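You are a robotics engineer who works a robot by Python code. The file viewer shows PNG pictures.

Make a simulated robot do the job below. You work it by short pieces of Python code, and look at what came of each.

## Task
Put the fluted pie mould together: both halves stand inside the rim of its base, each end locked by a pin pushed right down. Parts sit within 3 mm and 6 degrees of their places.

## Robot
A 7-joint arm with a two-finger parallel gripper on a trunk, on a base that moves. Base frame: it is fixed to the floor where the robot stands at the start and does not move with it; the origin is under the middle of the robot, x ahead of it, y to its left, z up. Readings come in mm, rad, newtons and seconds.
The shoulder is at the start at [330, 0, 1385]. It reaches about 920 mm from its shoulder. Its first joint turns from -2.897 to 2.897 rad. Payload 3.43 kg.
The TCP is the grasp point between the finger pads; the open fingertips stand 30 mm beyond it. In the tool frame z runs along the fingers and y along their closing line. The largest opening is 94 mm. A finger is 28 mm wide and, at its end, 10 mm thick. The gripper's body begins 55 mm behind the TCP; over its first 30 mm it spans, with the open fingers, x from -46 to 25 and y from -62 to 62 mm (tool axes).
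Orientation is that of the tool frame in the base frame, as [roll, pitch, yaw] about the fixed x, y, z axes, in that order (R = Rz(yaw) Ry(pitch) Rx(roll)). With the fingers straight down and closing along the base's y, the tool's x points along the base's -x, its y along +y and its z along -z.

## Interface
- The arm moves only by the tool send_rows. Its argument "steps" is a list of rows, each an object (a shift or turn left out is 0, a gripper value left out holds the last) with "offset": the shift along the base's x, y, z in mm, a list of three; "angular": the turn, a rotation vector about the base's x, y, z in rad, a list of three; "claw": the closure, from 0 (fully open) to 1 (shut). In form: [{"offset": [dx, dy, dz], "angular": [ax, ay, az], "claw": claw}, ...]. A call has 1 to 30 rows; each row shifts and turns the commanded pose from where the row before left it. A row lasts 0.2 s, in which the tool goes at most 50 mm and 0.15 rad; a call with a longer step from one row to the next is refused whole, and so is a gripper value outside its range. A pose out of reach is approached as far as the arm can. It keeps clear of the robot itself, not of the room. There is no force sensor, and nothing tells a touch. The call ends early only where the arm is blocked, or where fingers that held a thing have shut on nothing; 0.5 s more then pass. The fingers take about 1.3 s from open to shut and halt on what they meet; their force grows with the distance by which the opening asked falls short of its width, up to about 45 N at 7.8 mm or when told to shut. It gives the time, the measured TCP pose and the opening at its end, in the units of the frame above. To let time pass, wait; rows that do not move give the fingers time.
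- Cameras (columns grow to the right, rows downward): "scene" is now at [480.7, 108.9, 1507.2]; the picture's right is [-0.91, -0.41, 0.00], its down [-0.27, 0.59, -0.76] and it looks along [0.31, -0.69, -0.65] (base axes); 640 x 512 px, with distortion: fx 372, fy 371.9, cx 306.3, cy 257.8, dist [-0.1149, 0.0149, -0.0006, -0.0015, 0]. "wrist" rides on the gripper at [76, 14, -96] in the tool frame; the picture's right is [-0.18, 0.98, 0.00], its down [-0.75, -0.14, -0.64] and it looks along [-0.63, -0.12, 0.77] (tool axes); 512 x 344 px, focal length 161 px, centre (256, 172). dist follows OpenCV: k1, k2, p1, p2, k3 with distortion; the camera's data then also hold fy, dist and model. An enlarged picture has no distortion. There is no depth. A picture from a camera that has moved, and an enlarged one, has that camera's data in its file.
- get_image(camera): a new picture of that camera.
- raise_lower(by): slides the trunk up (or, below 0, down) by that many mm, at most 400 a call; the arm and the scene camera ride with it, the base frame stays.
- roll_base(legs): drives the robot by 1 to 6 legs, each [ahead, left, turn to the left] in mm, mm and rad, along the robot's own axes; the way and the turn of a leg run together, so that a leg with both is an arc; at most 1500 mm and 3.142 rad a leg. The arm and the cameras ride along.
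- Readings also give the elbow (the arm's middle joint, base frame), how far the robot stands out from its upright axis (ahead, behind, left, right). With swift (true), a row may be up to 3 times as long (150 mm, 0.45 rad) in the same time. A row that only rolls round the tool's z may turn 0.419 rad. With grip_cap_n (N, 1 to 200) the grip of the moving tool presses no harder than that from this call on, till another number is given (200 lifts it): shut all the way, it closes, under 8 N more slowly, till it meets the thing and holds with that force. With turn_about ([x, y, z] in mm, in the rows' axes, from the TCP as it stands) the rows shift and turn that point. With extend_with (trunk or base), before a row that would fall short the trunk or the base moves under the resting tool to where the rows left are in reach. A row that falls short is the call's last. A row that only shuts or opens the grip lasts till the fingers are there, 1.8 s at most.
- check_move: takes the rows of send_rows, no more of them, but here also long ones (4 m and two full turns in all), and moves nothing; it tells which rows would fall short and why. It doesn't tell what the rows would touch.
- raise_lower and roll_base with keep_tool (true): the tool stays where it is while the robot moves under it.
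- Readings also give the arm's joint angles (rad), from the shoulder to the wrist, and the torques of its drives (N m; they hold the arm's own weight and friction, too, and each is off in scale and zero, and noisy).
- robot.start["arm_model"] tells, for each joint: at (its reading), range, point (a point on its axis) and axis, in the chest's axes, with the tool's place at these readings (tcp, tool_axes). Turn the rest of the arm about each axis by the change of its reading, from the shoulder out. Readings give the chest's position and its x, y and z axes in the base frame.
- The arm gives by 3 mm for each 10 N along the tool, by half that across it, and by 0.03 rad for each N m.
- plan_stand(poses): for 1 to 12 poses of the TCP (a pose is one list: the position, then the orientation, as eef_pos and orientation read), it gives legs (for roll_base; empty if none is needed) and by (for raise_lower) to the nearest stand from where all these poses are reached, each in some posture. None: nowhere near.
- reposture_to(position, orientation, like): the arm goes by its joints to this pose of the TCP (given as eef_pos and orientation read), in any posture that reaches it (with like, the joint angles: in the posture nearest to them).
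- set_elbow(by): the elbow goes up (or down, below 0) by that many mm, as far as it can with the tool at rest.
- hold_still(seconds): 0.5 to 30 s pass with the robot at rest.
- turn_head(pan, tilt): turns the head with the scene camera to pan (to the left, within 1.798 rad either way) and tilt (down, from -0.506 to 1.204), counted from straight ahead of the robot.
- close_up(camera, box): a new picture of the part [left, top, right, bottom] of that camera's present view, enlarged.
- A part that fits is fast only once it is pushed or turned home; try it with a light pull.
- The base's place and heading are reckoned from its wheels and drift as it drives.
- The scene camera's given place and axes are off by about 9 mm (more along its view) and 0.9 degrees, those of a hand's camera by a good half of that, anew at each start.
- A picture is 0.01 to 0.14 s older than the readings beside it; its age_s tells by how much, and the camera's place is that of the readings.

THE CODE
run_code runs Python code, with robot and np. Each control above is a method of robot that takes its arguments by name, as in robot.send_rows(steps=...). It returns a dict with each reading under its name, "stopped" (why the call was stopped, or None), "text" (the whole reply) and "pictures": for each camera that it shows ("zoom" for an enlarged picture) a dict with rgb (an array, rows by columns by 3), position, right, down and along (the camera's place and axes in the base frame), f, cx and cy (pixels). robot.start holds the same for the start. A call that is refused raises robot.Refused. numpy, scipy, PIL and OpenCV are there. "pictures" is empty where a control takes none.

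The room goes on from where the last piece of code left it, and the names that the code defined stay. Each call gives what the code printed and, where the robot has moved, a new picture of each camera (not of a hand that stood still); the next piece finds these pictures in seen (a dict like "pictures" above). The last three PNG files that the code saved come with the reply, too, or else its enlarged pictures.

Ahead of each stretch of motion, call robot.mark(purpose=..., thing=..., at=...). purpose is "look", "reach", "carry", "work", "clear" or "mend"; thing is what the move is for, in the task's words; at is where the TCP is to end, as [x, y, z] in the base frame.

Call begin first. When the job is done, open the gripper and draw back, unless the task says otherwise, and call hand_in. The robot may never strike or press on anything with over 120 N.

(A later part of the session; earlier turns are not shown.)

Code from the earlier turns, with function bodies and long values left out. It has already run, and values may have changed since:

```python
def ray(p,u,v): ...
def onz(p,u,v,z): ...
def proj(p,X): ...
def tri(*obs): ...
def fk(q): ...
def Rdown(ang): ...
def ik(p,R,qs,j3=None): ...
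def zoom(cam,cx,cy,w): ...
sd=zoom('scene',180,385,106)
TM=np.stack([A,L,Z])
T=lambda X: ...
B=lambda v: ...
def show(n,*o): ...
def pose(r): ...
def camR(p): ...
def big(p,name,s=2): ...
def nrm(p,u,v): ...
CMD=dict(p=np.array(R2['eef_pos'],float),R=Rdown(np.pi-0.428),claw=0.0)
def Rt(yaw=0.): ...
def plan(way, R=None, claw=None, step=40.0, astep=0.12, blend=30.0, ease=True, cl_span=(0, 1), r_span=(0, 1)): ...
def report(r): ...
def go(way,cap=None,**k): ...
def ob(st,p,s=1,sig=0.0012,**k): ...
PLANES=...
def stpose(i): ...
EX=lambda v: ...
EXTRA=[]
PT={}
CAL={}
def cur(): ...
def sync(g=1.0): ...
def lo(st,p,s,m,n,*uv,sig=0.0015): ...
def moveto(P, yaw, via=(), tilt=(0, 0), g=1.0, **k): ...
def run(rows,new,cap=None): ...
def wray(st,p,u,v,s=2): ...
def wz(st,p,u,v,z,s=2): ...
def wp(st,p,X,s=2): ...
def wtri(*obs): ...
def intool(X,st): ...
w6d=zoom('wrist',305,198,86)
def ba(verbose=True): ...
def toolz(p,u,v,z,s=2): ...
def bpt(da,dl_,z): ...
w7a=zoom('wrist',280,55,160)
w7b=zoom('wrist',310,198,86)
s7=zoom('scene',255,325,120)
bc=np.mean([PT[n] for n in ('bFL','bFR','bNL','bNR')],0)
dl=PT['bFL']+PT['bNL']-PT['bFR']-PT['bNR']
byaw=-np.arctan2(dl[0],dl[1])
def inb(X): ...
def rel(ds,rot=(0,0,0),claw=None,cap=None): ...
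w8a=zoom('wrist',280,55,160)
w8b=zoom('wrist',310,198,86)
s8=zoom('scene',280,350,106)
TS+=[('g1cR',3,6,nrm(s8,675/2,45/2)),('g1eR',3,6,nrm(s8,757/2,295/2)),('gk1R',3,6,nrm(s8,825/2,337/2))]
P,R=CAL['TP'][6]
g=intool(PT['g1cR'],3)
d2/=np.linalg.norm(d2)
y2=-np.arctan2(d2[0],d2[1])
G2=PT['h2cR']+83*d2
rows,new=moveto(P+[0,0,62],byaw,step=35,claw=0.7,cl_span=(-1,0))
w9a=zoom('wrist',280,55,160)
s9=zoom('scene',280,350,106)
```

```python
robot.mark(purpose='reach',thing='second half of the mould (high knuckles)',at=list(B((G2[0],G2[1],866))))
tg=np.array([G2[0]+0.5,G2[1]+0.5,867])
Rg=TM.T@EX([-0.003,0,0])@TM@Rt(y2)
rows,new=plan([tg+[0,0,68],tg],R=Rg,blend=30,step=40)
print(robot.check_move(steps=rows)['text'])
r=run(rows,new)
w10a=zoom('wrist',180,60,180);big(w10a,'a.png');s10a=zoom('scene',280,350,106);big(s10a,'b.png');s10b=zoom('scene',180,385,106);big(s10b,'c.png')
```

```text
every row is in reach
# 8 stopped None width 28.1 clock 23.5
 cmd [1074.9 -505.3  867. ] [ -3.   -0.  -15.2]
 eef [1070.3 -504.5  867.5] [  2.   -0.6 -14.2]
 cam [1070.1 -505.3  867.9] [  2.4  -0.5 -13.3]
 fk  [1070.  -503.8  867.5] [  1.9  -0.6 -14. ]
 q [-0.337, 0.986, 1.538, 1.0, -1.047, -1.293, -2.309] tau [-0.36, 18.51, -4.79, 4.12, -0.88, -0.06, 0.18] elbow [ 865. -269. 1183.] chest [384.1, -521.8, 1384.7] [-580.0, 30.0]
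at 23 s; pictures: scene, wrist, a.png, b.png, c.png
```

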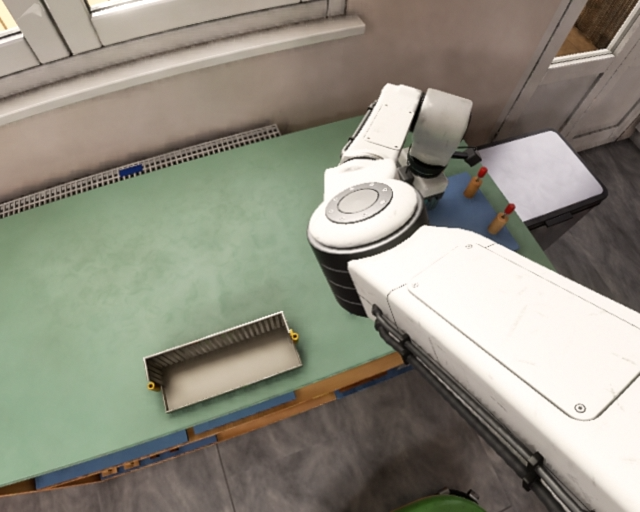

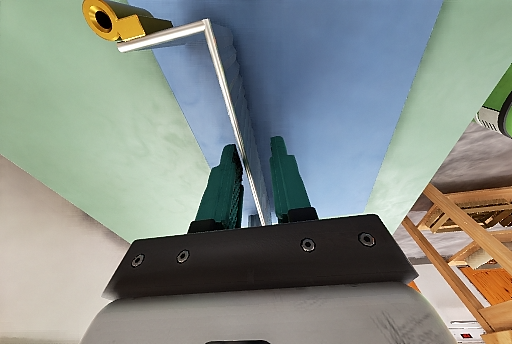

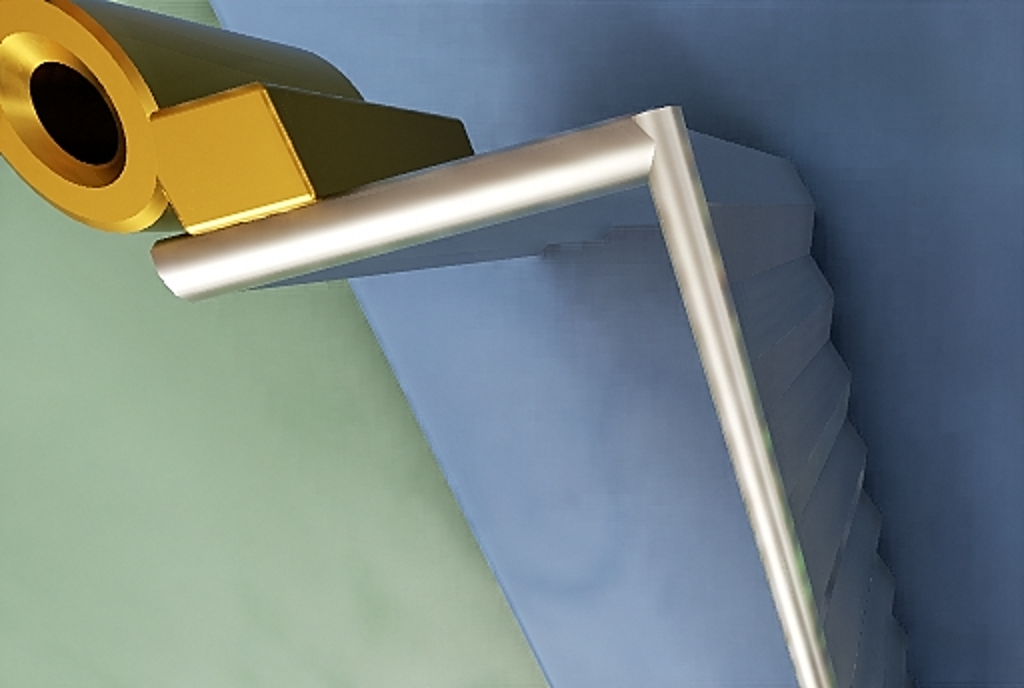

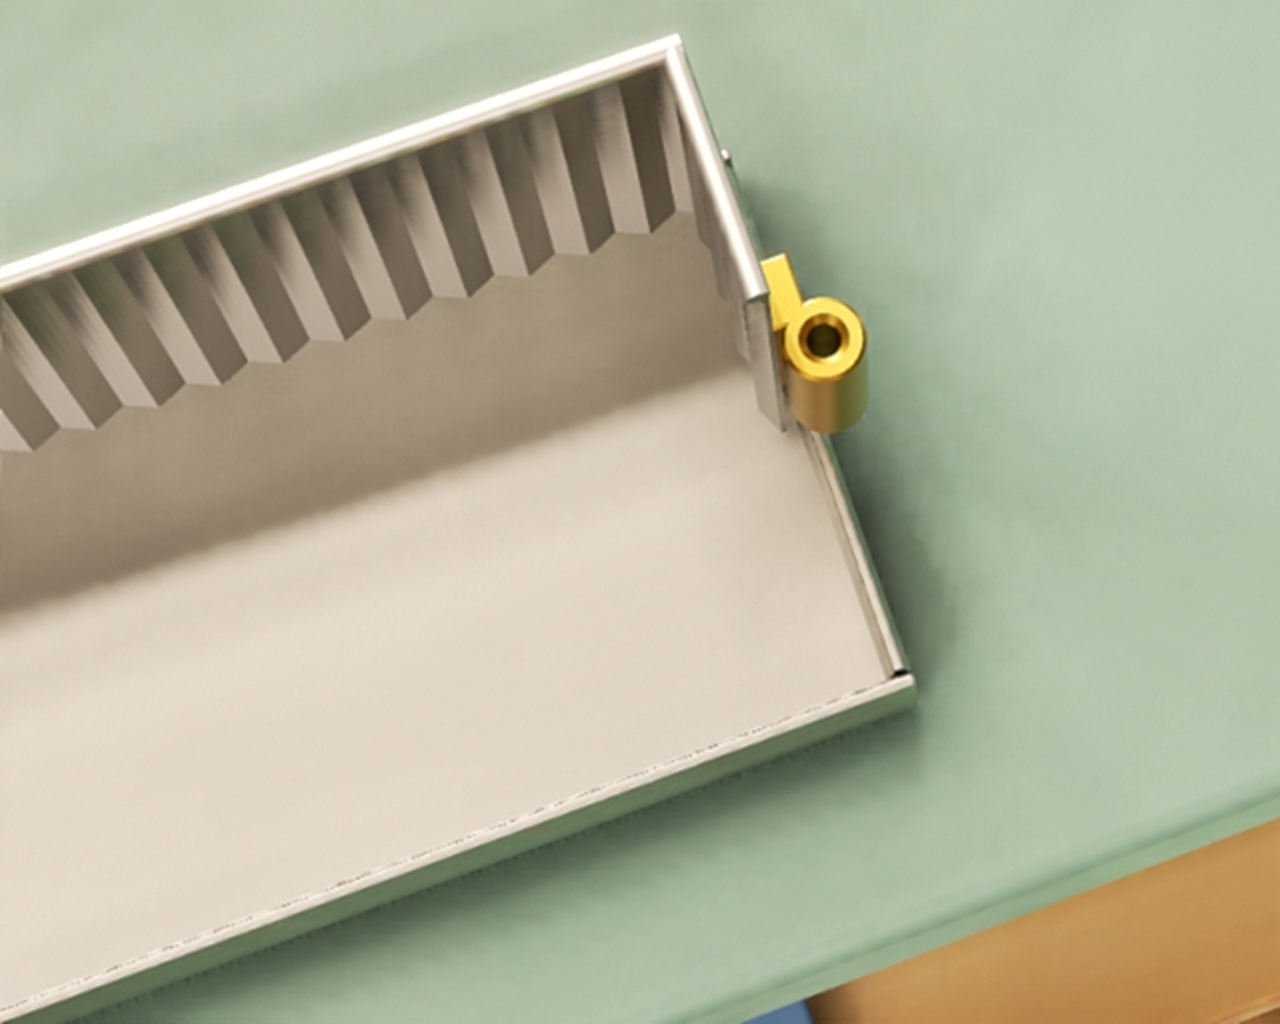

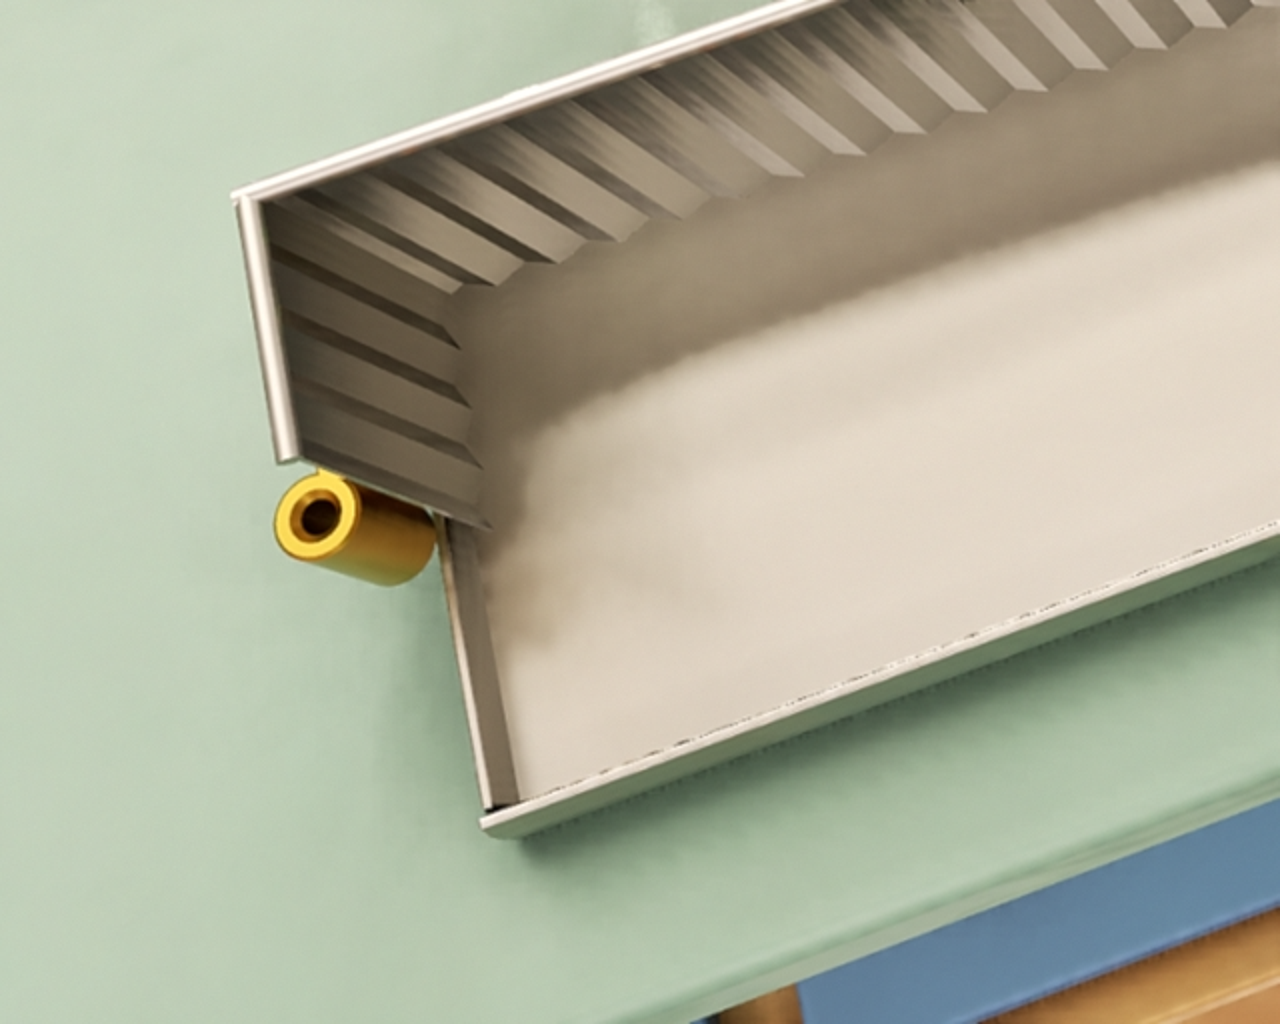

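```python
ob('s',s10a,2,m1cR=(675,46),m1eR=(757,297),mkR=(825,338));ob('s',s10b,2,m1cL=(245,192),m1eL=(288,461),mkL=(317,515))
ob(7,w9a,2,sig=0.002,m1cR=(210,127),m1eR=(569,32));lo(7,w9a,2,'m1cR','m1cL',(321,686));lo(7,w9a,2,'bNR','bNL',(790,2),(752,686))
PLANES+=[['m1cR','m1eR','m1cL','m1eL'],['mkR','mkL']]
EXTRA.append(lambda X:[((X['m1cR'][2]-X['mkR'][2])-(X['h1cR'][2]-X['k1R'][2]))/0.2,(np.linalg.norm(X['m1cR']-X['m1cL'])-np.linalg.norm(X['h1cR']-X['h1cL']))/0.3,(np.linalg.norm(X['mkR']-X['mkL'])-np.linalg.norm(X['k1R']-X['k1L']))/0.3])
ob(8,w10a,2,sig=0.003,h2cR=(667,141),h2eR=(171,270),k2R=(57,110));lo(8,w10a,2,'h2cR','h2cL',(816,686),sig=0.002)
ba('mk')
P,R=CAL['TP'][8];print(intool(PT['h2cR'],8),intool(PT['h2cL'],8))
da=-(0.65*intool(PT['h2cR'],8)[1]+0.35*intool(PT['h2cL'],8)[1]);print(da)
assert 2<da<6
r=rel([(da+0.3,0,-1)],claw=1.0)
w11a=zoom('wrist',180,60,180);big(w11a,'a.png')
```

```text
cost 33.5 wrist [1.477 0.684 5.165] [-4.351 -2.432  3.915] +- [0.342 0.262 0.578] [1.406 1.316 1.133] 
scene [  3.531   3.535 -11.353] [-1.644  2.968 10.47 ] finger [13.561  0.64  27.174]
lines [-0.6  1.1  1.1 -1.3  0.6  0.9 -1.7  0.5 -0.7  1.5  0.  -0.2  1.2] fs/ts [-0.4  0.5  0.1 -0.2 -0.   0.  -0.6  0.1 -0.2 -0.5  0.1  0.8  0.  -0.1 -0.2  0.2  0.2  0.2 -0.7  0.5  0.3 -0.1  0.4 -0.1]
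k1L [ 992.6 -332.3  838.9] [0.6 0.5 0.8]
k1R [ 991.8 -587.5  838.9] [0.5 0.4 0.8]
k2L [1115.4 -342.9  873.5] [0.8 0.7 0.9]
k2R [1111.7 -598.4  873.5] [0.5 0.4 0.8]
m1cL [949.2  43.7 864.3] [0.6 0.6 1.2]
m1cR [ 945.3 -194.1  864.3] [0.4 0.4 1.2]
m1eL [909.9  44.3 864.3] [0.7 0.7 1.2]
m1eR [ 906.9 -193.5  864.3] [0.4 0.4 1.2]
mkL [910.1  52.9 830.9] [0.7 0.7 1.3]
mkR [ 906.8 -202.3  830.9] [0.6 0.6 1.3]
st 6 [0.03 0.   0.13] [-0.   0.  -0.2] [ 946.7 -107.   862.6] [  1.4  -1.1 -13.9]
st 7 [-0.3  -0.03 -0.08] [-0.   0.   0.2] [ 947.1 -105.7  924.3] [  1.9  -1.5 -12.6]
st 8 [ 0.34  0.3  -0.02] [-0.   0.   0.4] [1070.4 -504.2  867.7] [  2.1  -0.5 -13.4]
[84.59  -3.552 -4.705] [-153.116   -4.315   -4.233]
3.8194894343481356
# 9 stopped None width 7.3 clock 25.0
 cmd [1079.  -505.3  866. ] [ -3.   -0.  -15.2]
 eef [1075.6 -502.7  866. ] [  2.   -0.6 -12.2]
 cam [1076.4 -504.1  866.1] [  1.5  -1.2 -10.7]
 fk  [1075.9 -502.7  866. ] [  0.7  -2.1 -11.5]
 q [-0.325, 0.986, 1.525, 0.969, -1.049, -1.285, -2.29] tau [0.19, 19.24, -4.84, 3.41, -0.96, -0.15, 0.25] elbow [ 867. -272. 1182.] chest [384.1, -521.7, 1384.7] [-580.0, 30.0]
at 25 s; pictures: scene, wrist, a.png
```

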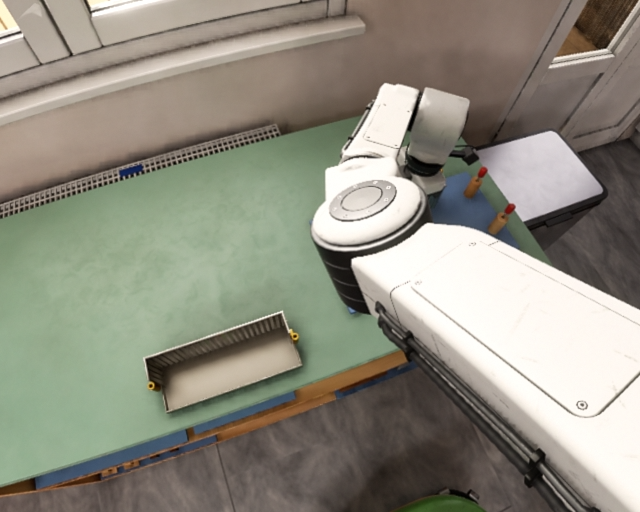

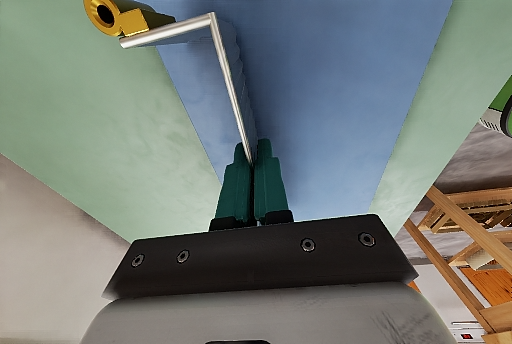

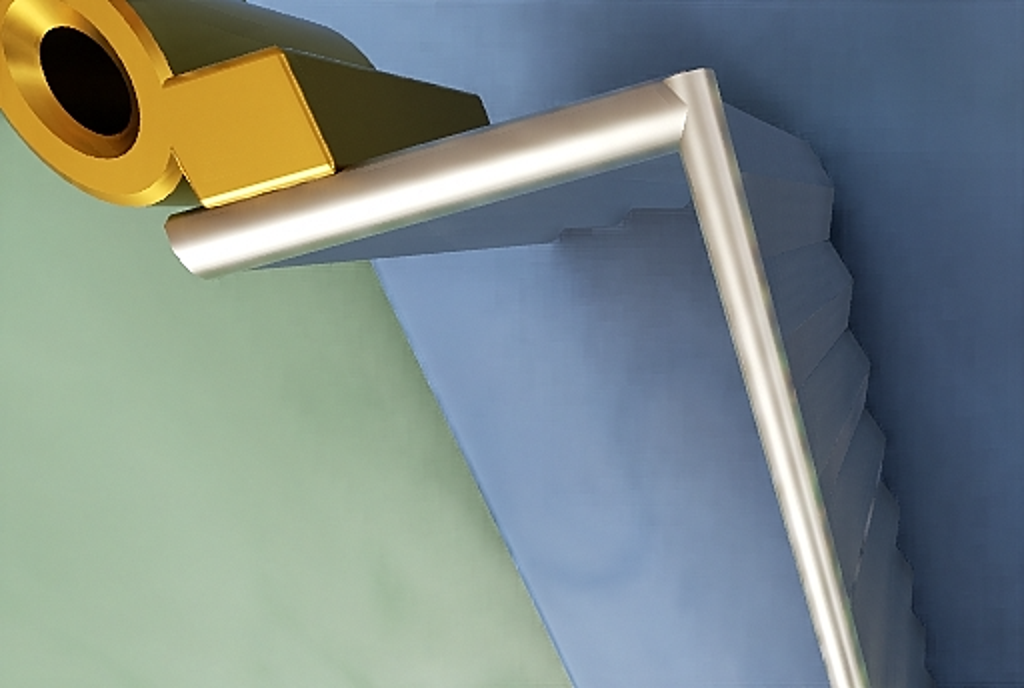

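```python
tg=np.array([866.0,-108,875])
robot.mark(purpose='carry',thing='second half of the mould (high knuckles)',at=list(B((869.5,-106.8,858))))
Rg=TM.T@EX([-0.0035,0,0])@TM@Rt(-0.0175)
rows,new=plan([(1072,-498,945),(990,-350,968),(860,-108,968),tg],R=Rg,blend=40,step=40)
c=robot.check_move(steps=rows);print(c['text'])
assert 'every row' in c['text']
r=run(rows,new)
w12a=zoom('wrist',165,60,180);big(w12a,'a.png');s12a=zoom('scene',280,350,106);big(s12a,'b.png');s12b=zoom('scene',180,385,106);big(s12b,'c.png',1)
```

```text
every row is in reach
# 10 stopped None width 7.2 clock 28.8
 cmd [ 866. -108.  875.] [ -3.5  -0.  -17.5]
 eef [ 863.9 -105.3  874. ] [ -0.   -0.6 -14.2]
 cam [ 864.2 -106.6  874. ] [ -1.    1.2 -13.9]
 fk  [ 863.8 -104.4  875. ] [  0.3  -2.8 -13.6]
 q [-1.634, 1.129, 2.019, 1.663, -1.054, -1.21, -1.808] tau [-0.27, 14.99, -6.41, 4.39, -1.04, -0.1, 0.21] elbow [ 579.   -2. 1214.] chest [384.7, -521.6, 1386.0] [-580.0, 30.0]
at 29 s; pictures: scene, wrist, a.png, b.png, c.png
```

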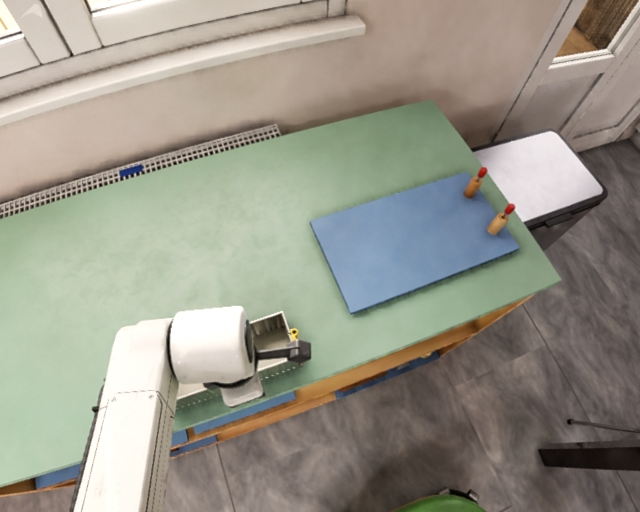

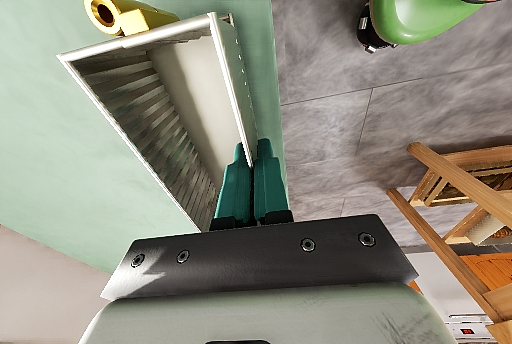

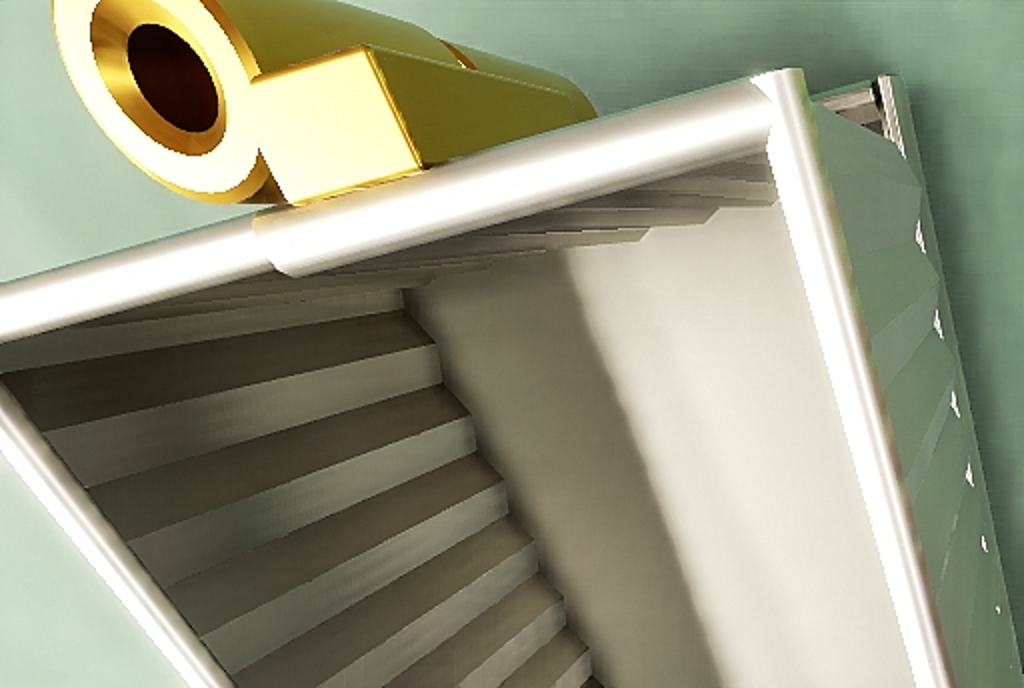

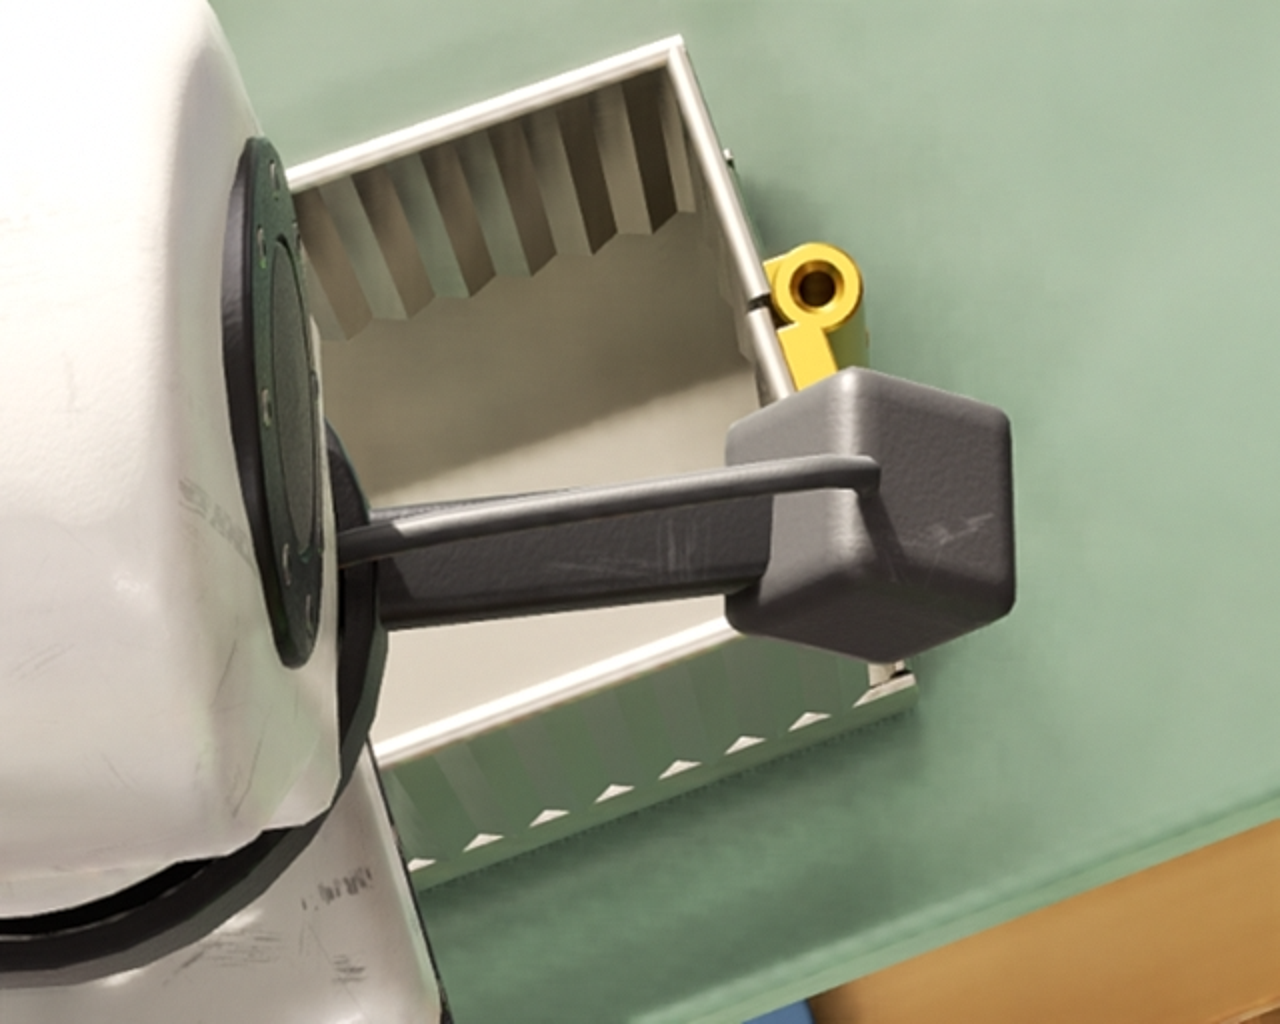

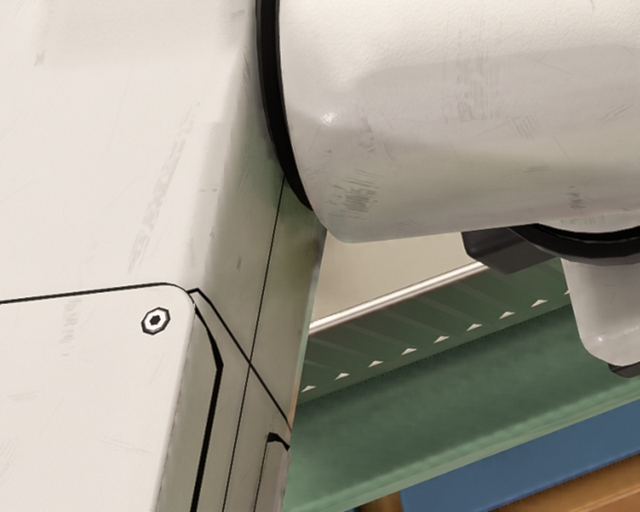

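```python
w12b=zoom('wrist',85,65,86);big(w12b,'a.png');w12c=zoom('wrist',190,205,86);big(w12c,'b.png')
```

```text
at 29 s; pictures: a.png, b.png
```

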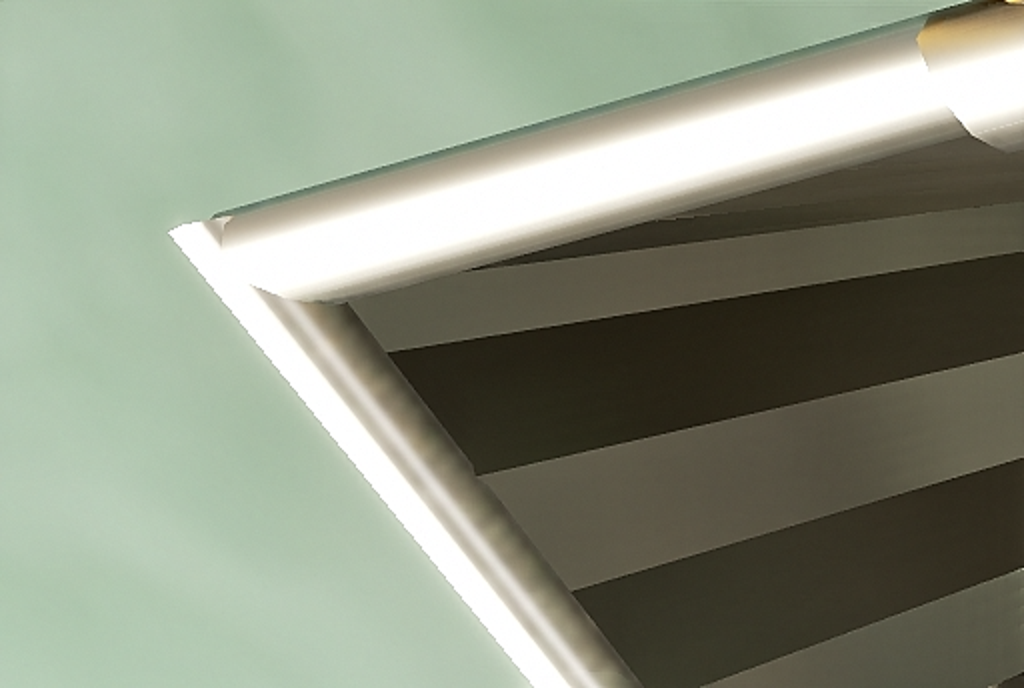

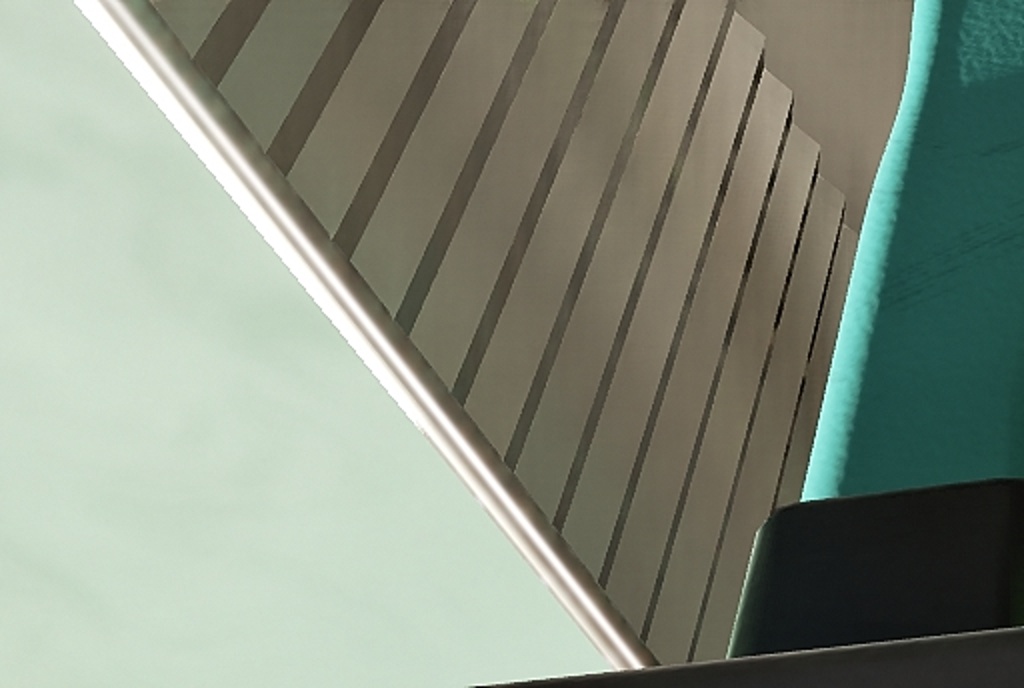

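```python
ob(10,w12b,2,sig=0.003,m1cR=(262,268));lo(10,w12c,2,'m1cR','m1cL',(107,2),(632,660))
ob(10,w12a,2,sig=0.003,bNR=(886,75),nkR=(154,77),n2cR=(786,105),n2eR=(271,246))
ob('s',s12a,2,nkR=(817,286),n2eR=(760,308))
EXTRA.append(lambda X:[(X['n2cR'][2]-X['n2eR'][2])/0.2,((X['nkR'][2]-X['n2eR'][2])-(X['k2R'][2]-X['h2eR'][2]))/0.2])
ba('mn')
P,R=CAL['TP'][10]
for n in ('nkR','n2cR','n2eR'): print(n,intool(PT[n],10))
zt2=intool(PT['n2cR'],10)[2];print('wire',toolz(w12a,932,686,zt2))
print('dk',PT['mkR']-PT['nkR'],'de',PT['m1eR']-PT['n2eR'])
d1=PT['m1cL']-PT['m1cR'];print('yaw1',-np.arctan2(d1[0],d1[1]),intool(PT['m1cR'],10),intool(PT['m1cL'],10))
bc=np.mean([PT[n] for n in ('bFL','bFR','bNL','bNR')],0);dl=PT['bFL']+PT['bNL']-PT['bFR']-PT['bNR'];byaw=-np.arctan2(dl[0],dl[1]);print(bc,byaw)
g=intool(PT['n2cR'],10)
for x in (g[0],g[0]-237.8): print('bottom corner',inb(P+R@[x,0,g[2]+78]))
for n in ('m1cR','m1cL','m1eR','m1eL'):print(n,inb(PT[n]))
```

```text
cost 37.1 wrist [1.591 0.704 5.173] [-4.336 -3.075  4.025] +- [0.332 0.261 0.575] [1.397 1.25  1.102] 
scene [  3.487   3.896 -11.434] [-2.132  2.7   10.226] finger [13.579  0.65  27.174]
lines [-0.6  1.2  1.1 -1.2  0.6  0.9 -1.7  0.5 -0.6  1.5  0.1 -0.1  1.2  1.  -0.9] fs/ts [-0.4  0.6  0.1 -0.2 -0.   0.1 -0.3  0.  -0.1 -0.6  0.2  0.7  0.2 -0.1 -0.2  0.2  0.2  0.3 -0.5  0.5  0.2 -0.   0.4 -0.1]
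m1cL [949.3  43.7 864.3] [0.6 0.6 0.9]
m1cR [ 945.4 -194.1  864.4] [0.4 0.4 0.8]
m1eL [910.   44.3 864.3] [0.6 0.7 0.9]
m1eR [ 907.  -193.5  864.3] [0.3 0.4 0.9]
mkL [910.3  52.9 831. ] [0.6 0.7 1. ]
mkR [ 906.9 -202.3  831. ] [0.6 0.5 1. ]
n2cR [ 862.2 -191.   882. ] [0.4 0.4 1.5]
n2eR [ 900.4 -191.6  882. ] [0.7 0.4 1.5]
nkR [ 900.6 -200.1  883.5] [0.7 0.5 1.5]
st 7 [-0.24  0.02 -0.05] [-0.   0.   0.2] [ 947.2 -105.7  924.3] [  1.9  -1.5 -12.6]
st 8 [0.35 0.3  0.03] [-0.1  0.   0.4] [1070.5 -504.2  867.7] [  2.   -0.5 -13.4]
st 10 [-0.18  0.04 -0.08] [ 0.4  0.  -0.3] [ 863.8 -105.4  873.9] [  0.2  -0.7 -14.2]
nkR [ 94.203 -38.186  -9.547]
n2cR [85.588  0.31  -8.102]
n2eR [ 85.618 -37.891  -8.075]
wire [45.803 -0.328 -8.102]
dk [  6.312  -2.188 -52.526] de [  6.531  -1.907 -17.669]
yaw1 -0.016322472795829313 [ 87.514 -82.909   9.616] [-150.326  -83.414    9.694]
[907.986 -75.435 794.86 ] -0.014044266520964719
bottom corner [ -43.767 -116.161  804.012]
bottom corner [-43.731 121.639 804.055]
m1cR [  39.1   -118.111  864.352]
m1cL [ 39.642 119.73  864.316]
m1eR [   0.627 -118.026  864.343]
m1eL [  0.346 119.712 864.337]
at 29 s; pictures: none, as the robot has not moved
```

```python
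r=rel([(2.6,-1.2,-2),(1.4,-0.6,-2.5)],rot=(0.0005,0,-0.0015))
w13a=zoom('wrist',145,62,186);big(w13a,'a.png');s13a=zoom('scene',280,350,106);big(s13a,'b.png');w13c=zoom('wrist',190,205,86);big(w13c,'c.png')
```

```text
# 11 stopped None width 7.2 clock 29.6
 cmd [ 870.  -109.8  870.5] [ -3.  -0. -19.]
 eef [ 867.5 -107.8  870.7] [ -1.   -0.6 -13.2]
 cam [ 869.3 -109.5  870.5] [ -1.1   1.2 -14. ]
 fk  [ 868.5 -107.6  871.8] [ -1.2  -1.1 -13.9]
 q [-1.618, 1.119, 2.014, 1.648, -1.052, -1.211, -1.81] tau [0.04, 15.0, -6.22, 4.04, -0.95, -0.17, 0.16] elbow [ 584.    0. 1210.] chest [384.7, -521.7, 1386.0] [-580.0, 30.0]
at 30 s; pictures: scene, wrist, a.png, b.png, c.png
```

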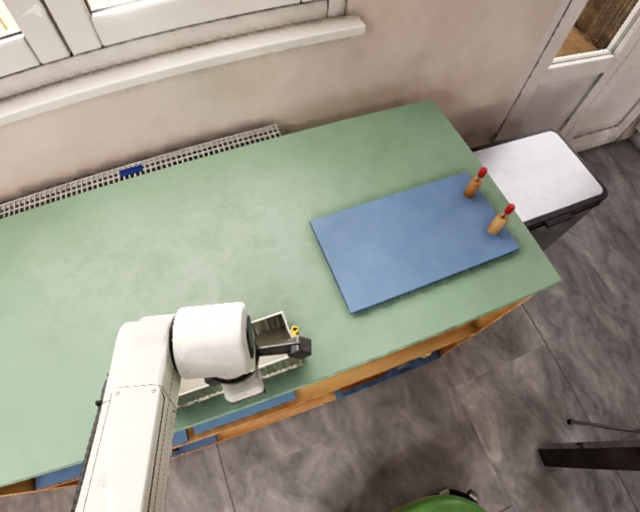

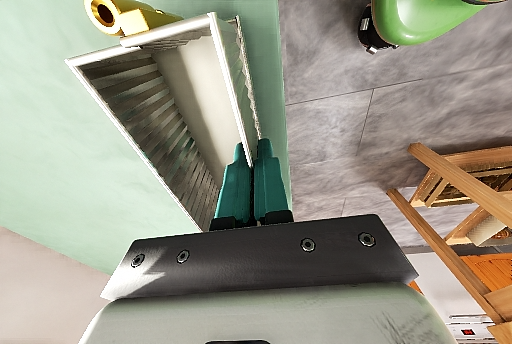

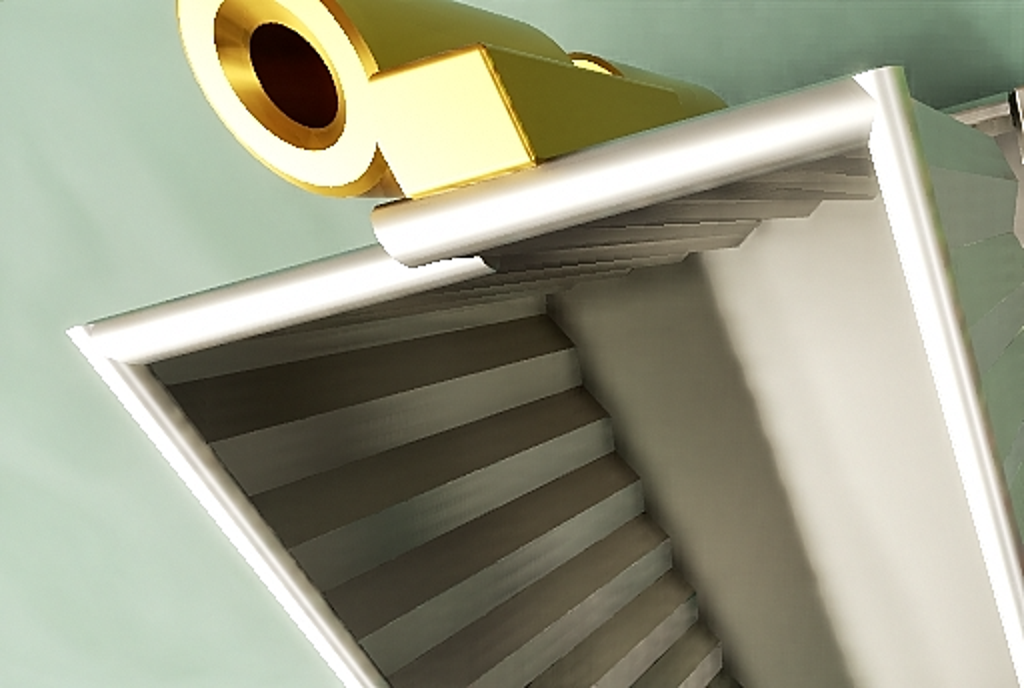

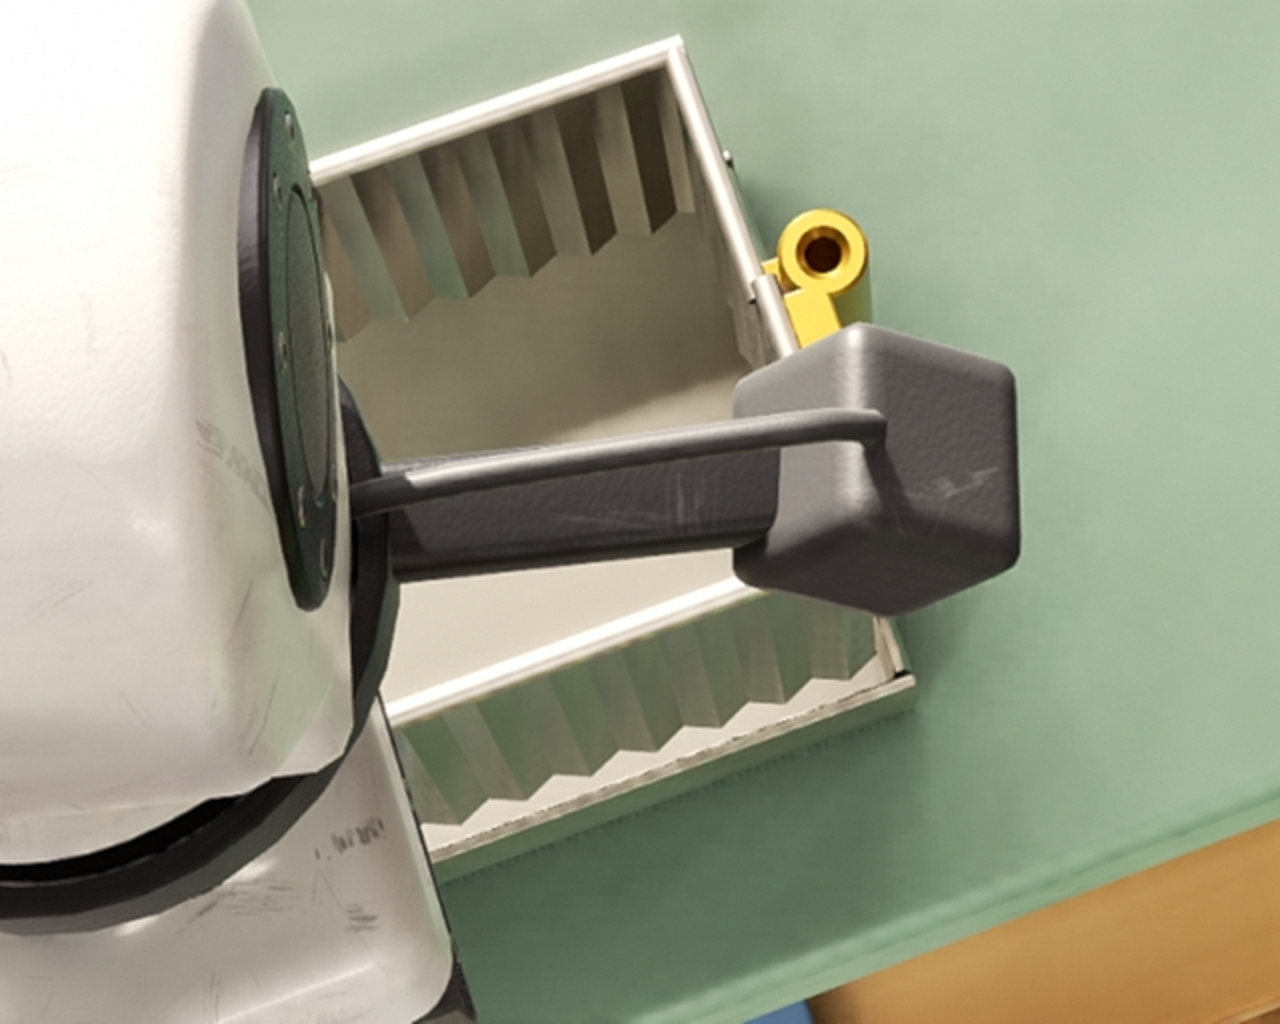

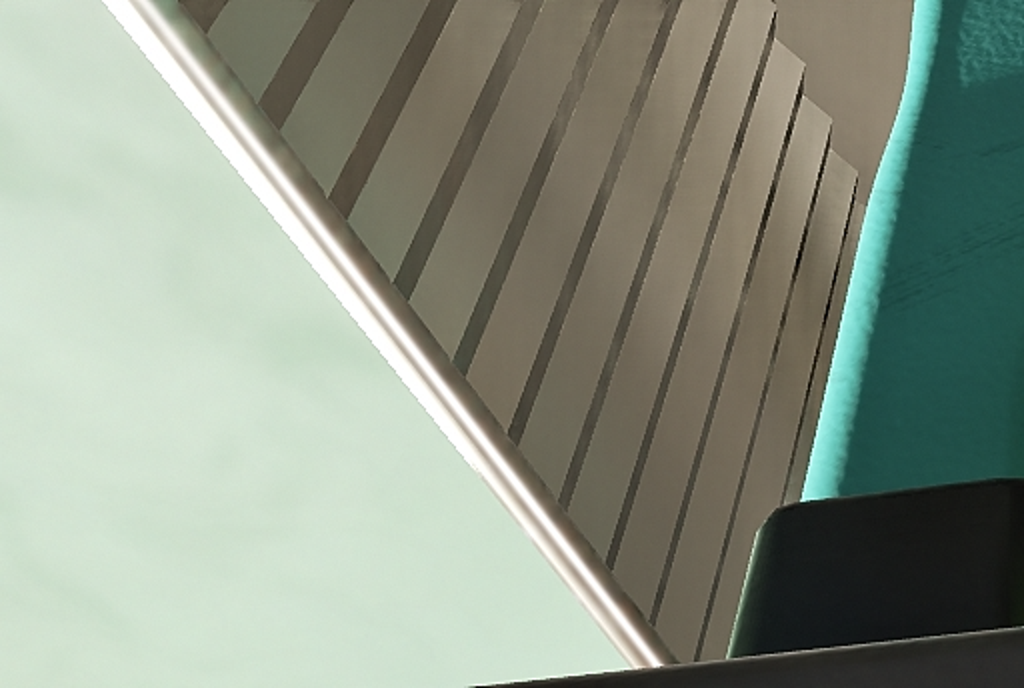

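```python
ob(11,w13a,2,sig=0.003,m1cR=(110,347));lo(11,w13c,2,'m1cR','m1cL',(138,2),(654,660))
TS+=[('nkR',10,11,nrm(s13a,822/2,252/2)),('n2eR',10,11,nrm(s13a,764/2,277/2))]
ba('mn')
P,R=CAL['TP'][11]
for zk in (-7.5,-8.5,-9.5):
    k=P+R@toolz(w13a,276,75,zk);print(zk,'wrist',(PT['mkR']-k).round(2),'scene',(PT['mkR']-wz('s',s13a,822,252,k[2])).round(2))
g=intool(PT['n2cR'],10)
for x in (g[0],g[0]-237.8): print('bottom corner',inb(P+R@[x,0,72]))
print(intool(PT['m1cR'],11),intool(PT['m1cL'],11),g)
```

```text
cost 39.2 wrist [1.589 0.701 5.175] [-4.289 -3.098  3.932] +- [0.329 0.261 0.575] [1.395 1.23  1.09 ] 
scene [  3.285   3.85  -11.538] [-2.158  2.399 10.388] finger [13.574  0.649 27.174]
lines [-0.6  1.2  1.1 -1.2  0.6  0.9 -1.7  0.5 -0.6  1.5  0.1 -0.1  1.2  1.2 -0.7  1.1 -1.2] fs/ts [-0.4  0.5  0.1 -0.2 -0.   0.  -0.4 -0.  -0.1 -0.6  0.2  0.7  0.1 -0.1 -0.2  0.2  0.2  0.3 -0.6  0.4  0.2 -0.   0.4 -0.1  0.3 -0.3  0.1 -0.1]
m1cL [949.2  43.7 864.1] [0.5 0.6 0.8]
m1cR [ 945.5 -194.1  864.2] [0.4 0.4 0.8]
m1eL [910.   44.3 864.2] [0.6 0.7 0.8]
m1eR [ 906.9 -193.5  864.2] [0.3 0.4 0.8]
mkL [910.2  52.8 830.8] [0.6 0.7 0.9]
mkR [ 906.9 -202.4  830.8] [0.6 0.5 0.9]
n2cR [ 862.2 -191.   882.1] [0.4 0.4 1.3]
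n2eR [ 900.3 -191.6  882.1] [0.7 0.4 1.3]
nkR [ 900.5 -200.1  883.6] [0.7 0.4 1.3]
st 8 [0.36 0.3  0.04] [-0.1  0.   0.5] [1070.5 -504.2  867.8] [  2.   -0.5 -13.4]
st 10 [-0.21 -0.01 -0.24] [ 0.4  0.1 -0.2] [ 863.7 -105.4  873.8] [  0.1  -0.6 -14.1]
st 11 [0.15 0.17 0.22] [ 0.1 -0.1 -0.1] [ 868.6 -108.1  870.9] [ -1.   -0.2 -13.8]
-7.5 wrist [  0.1    0.89 -47.73] scene [  1.14   0.45 -47.73]
-8.5 wrist [  0.74   0.67 -48.73] scene [  1.42   0.37 -48.73]
-9.5 wrist [  1.39   0.46 -49.73] scene [  1.7    0.3  -49.73]
bottom corner [ -38.917 -118.879  799.005]
bottom corner [-38.964 118.921 798.767]
[ 84.893 -78.077   6.844] [-152.961  -78.548    6.656] [85.564  0.337 -8.301]
at 30 s; pictures: none, as the robot has not moved
```

```python
r=rel([(0.5,0.2,-3),(0.2,0.1,-5),(0,0,-4),(0,0,-2.5)],rot=(0.0005,0,-0.001))
w14a=zoom('wrist',145,62,186);big(w14a,'a.png');s14a=zoom('scene',280,350,106);big(s14a,'b.png');s14b=zoom('scene',200,385,106);big(s14b,'c.png',1)
```

```text
# 12 stopped None width 7.2 clock 30.5
 cmd [ 870.7 -109.5  856. ] [ -2.5  -0.  -20. ]
 eef [ 868.8 -108.9  857.8] [  1.   -0.6 -21.2]
 cam [ 868.7 -108.3  855.7] [  1.4   0.6 -20.8]
 fk  [ 869.2 -107.4  858.5] [  1.   -1.3 -20.9]
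 q [-1.611, 1.098, 2.023, 1.614, -1.037, -1.192, -1.792] tau [0.34, 13.34, -5.18, 3.53, -0.79, 0.01, 0.1] elbow [ 585.   -8. 1204.] chest [384.5, -521.7, 1386.1] [-580.0, 30.0]
at 31 s; pictures: scene, wrist, a.png, b.png, c.png
```

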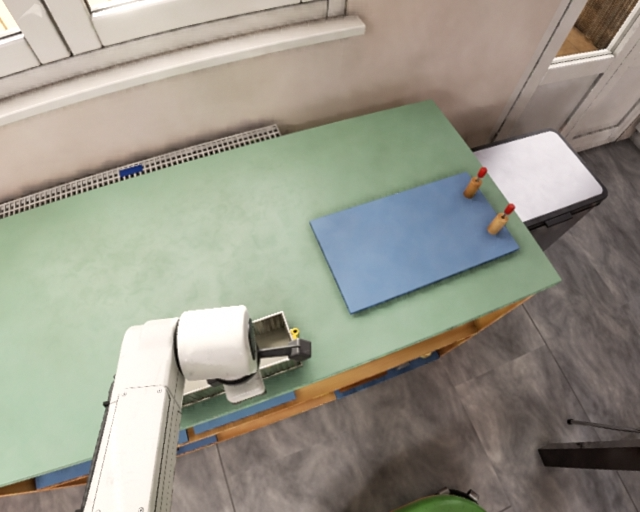

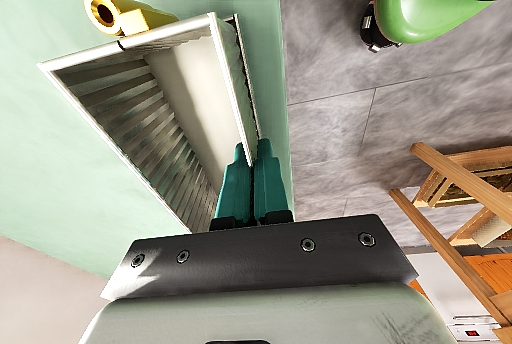

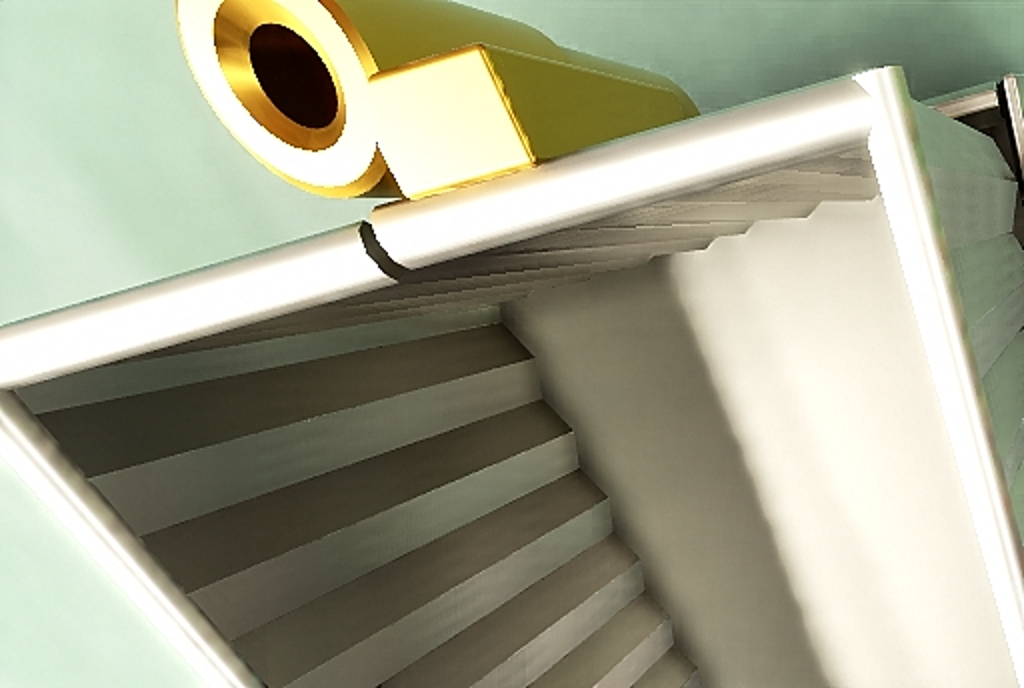

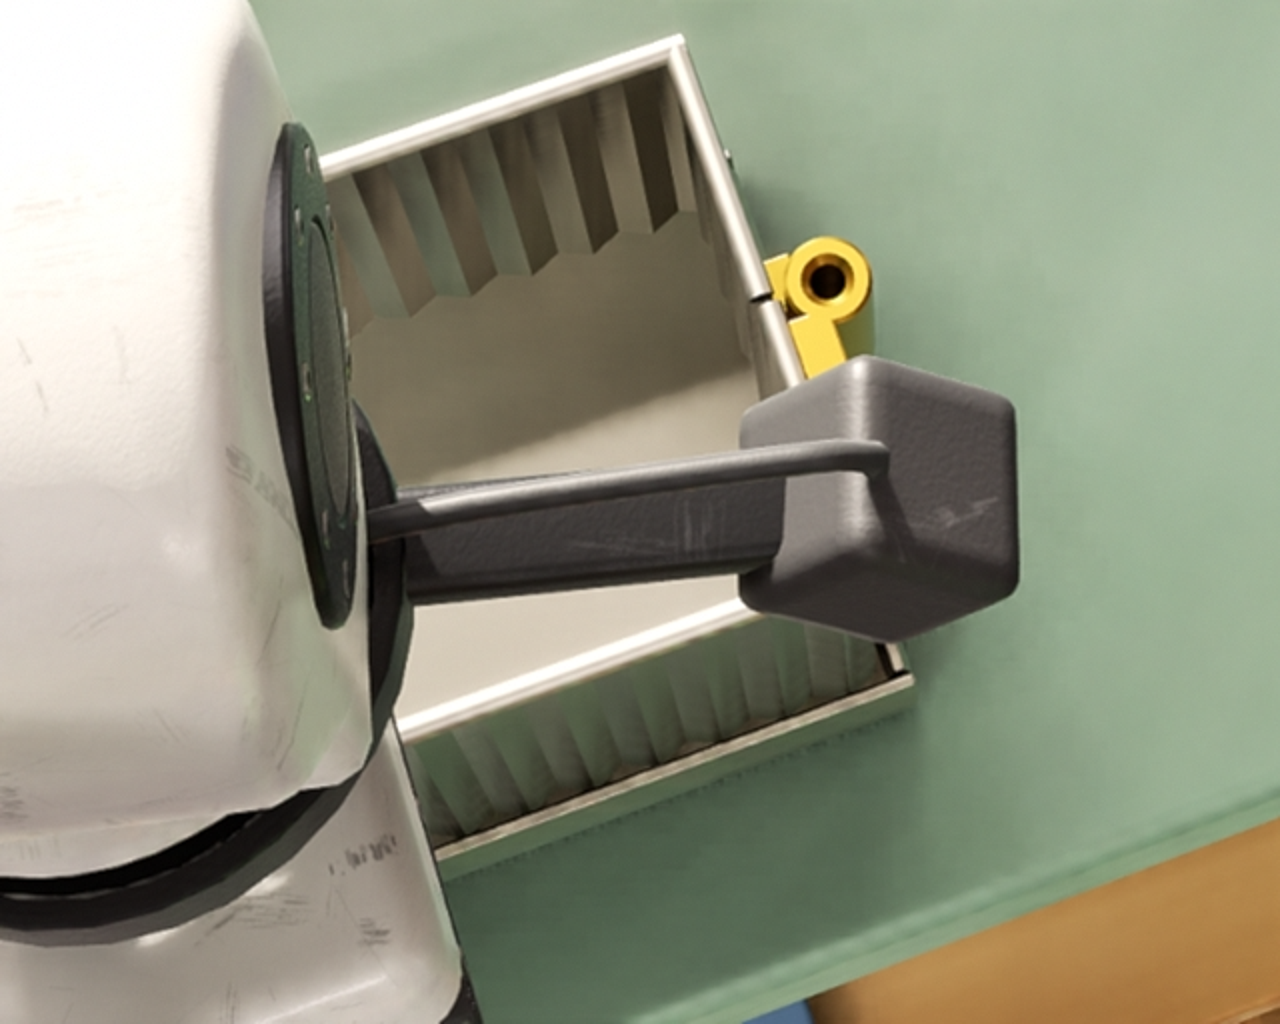

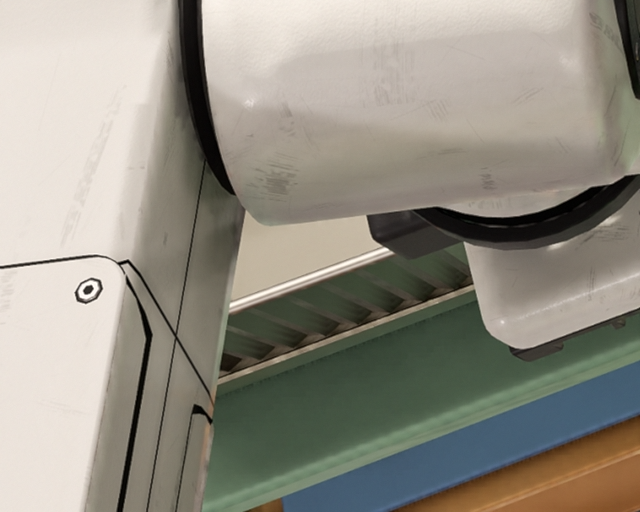

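```python
w14b=zoom('wrist',75,70,86);big(w14b,'a.png');w14c=zoom('wrist',190,205,86);big(w14c,'b.png')
print(PT['mkR']-wz('s',s14a,828-2,278,865.7), wz('s',s14a,759,296,864.2)-wz('s',s14a,768,303,864.2))
```

```text
[  1.229   0.675 -34.909] [1.372 0.834 0.   ]
at 31 s; pictures: a.png, b.png
```

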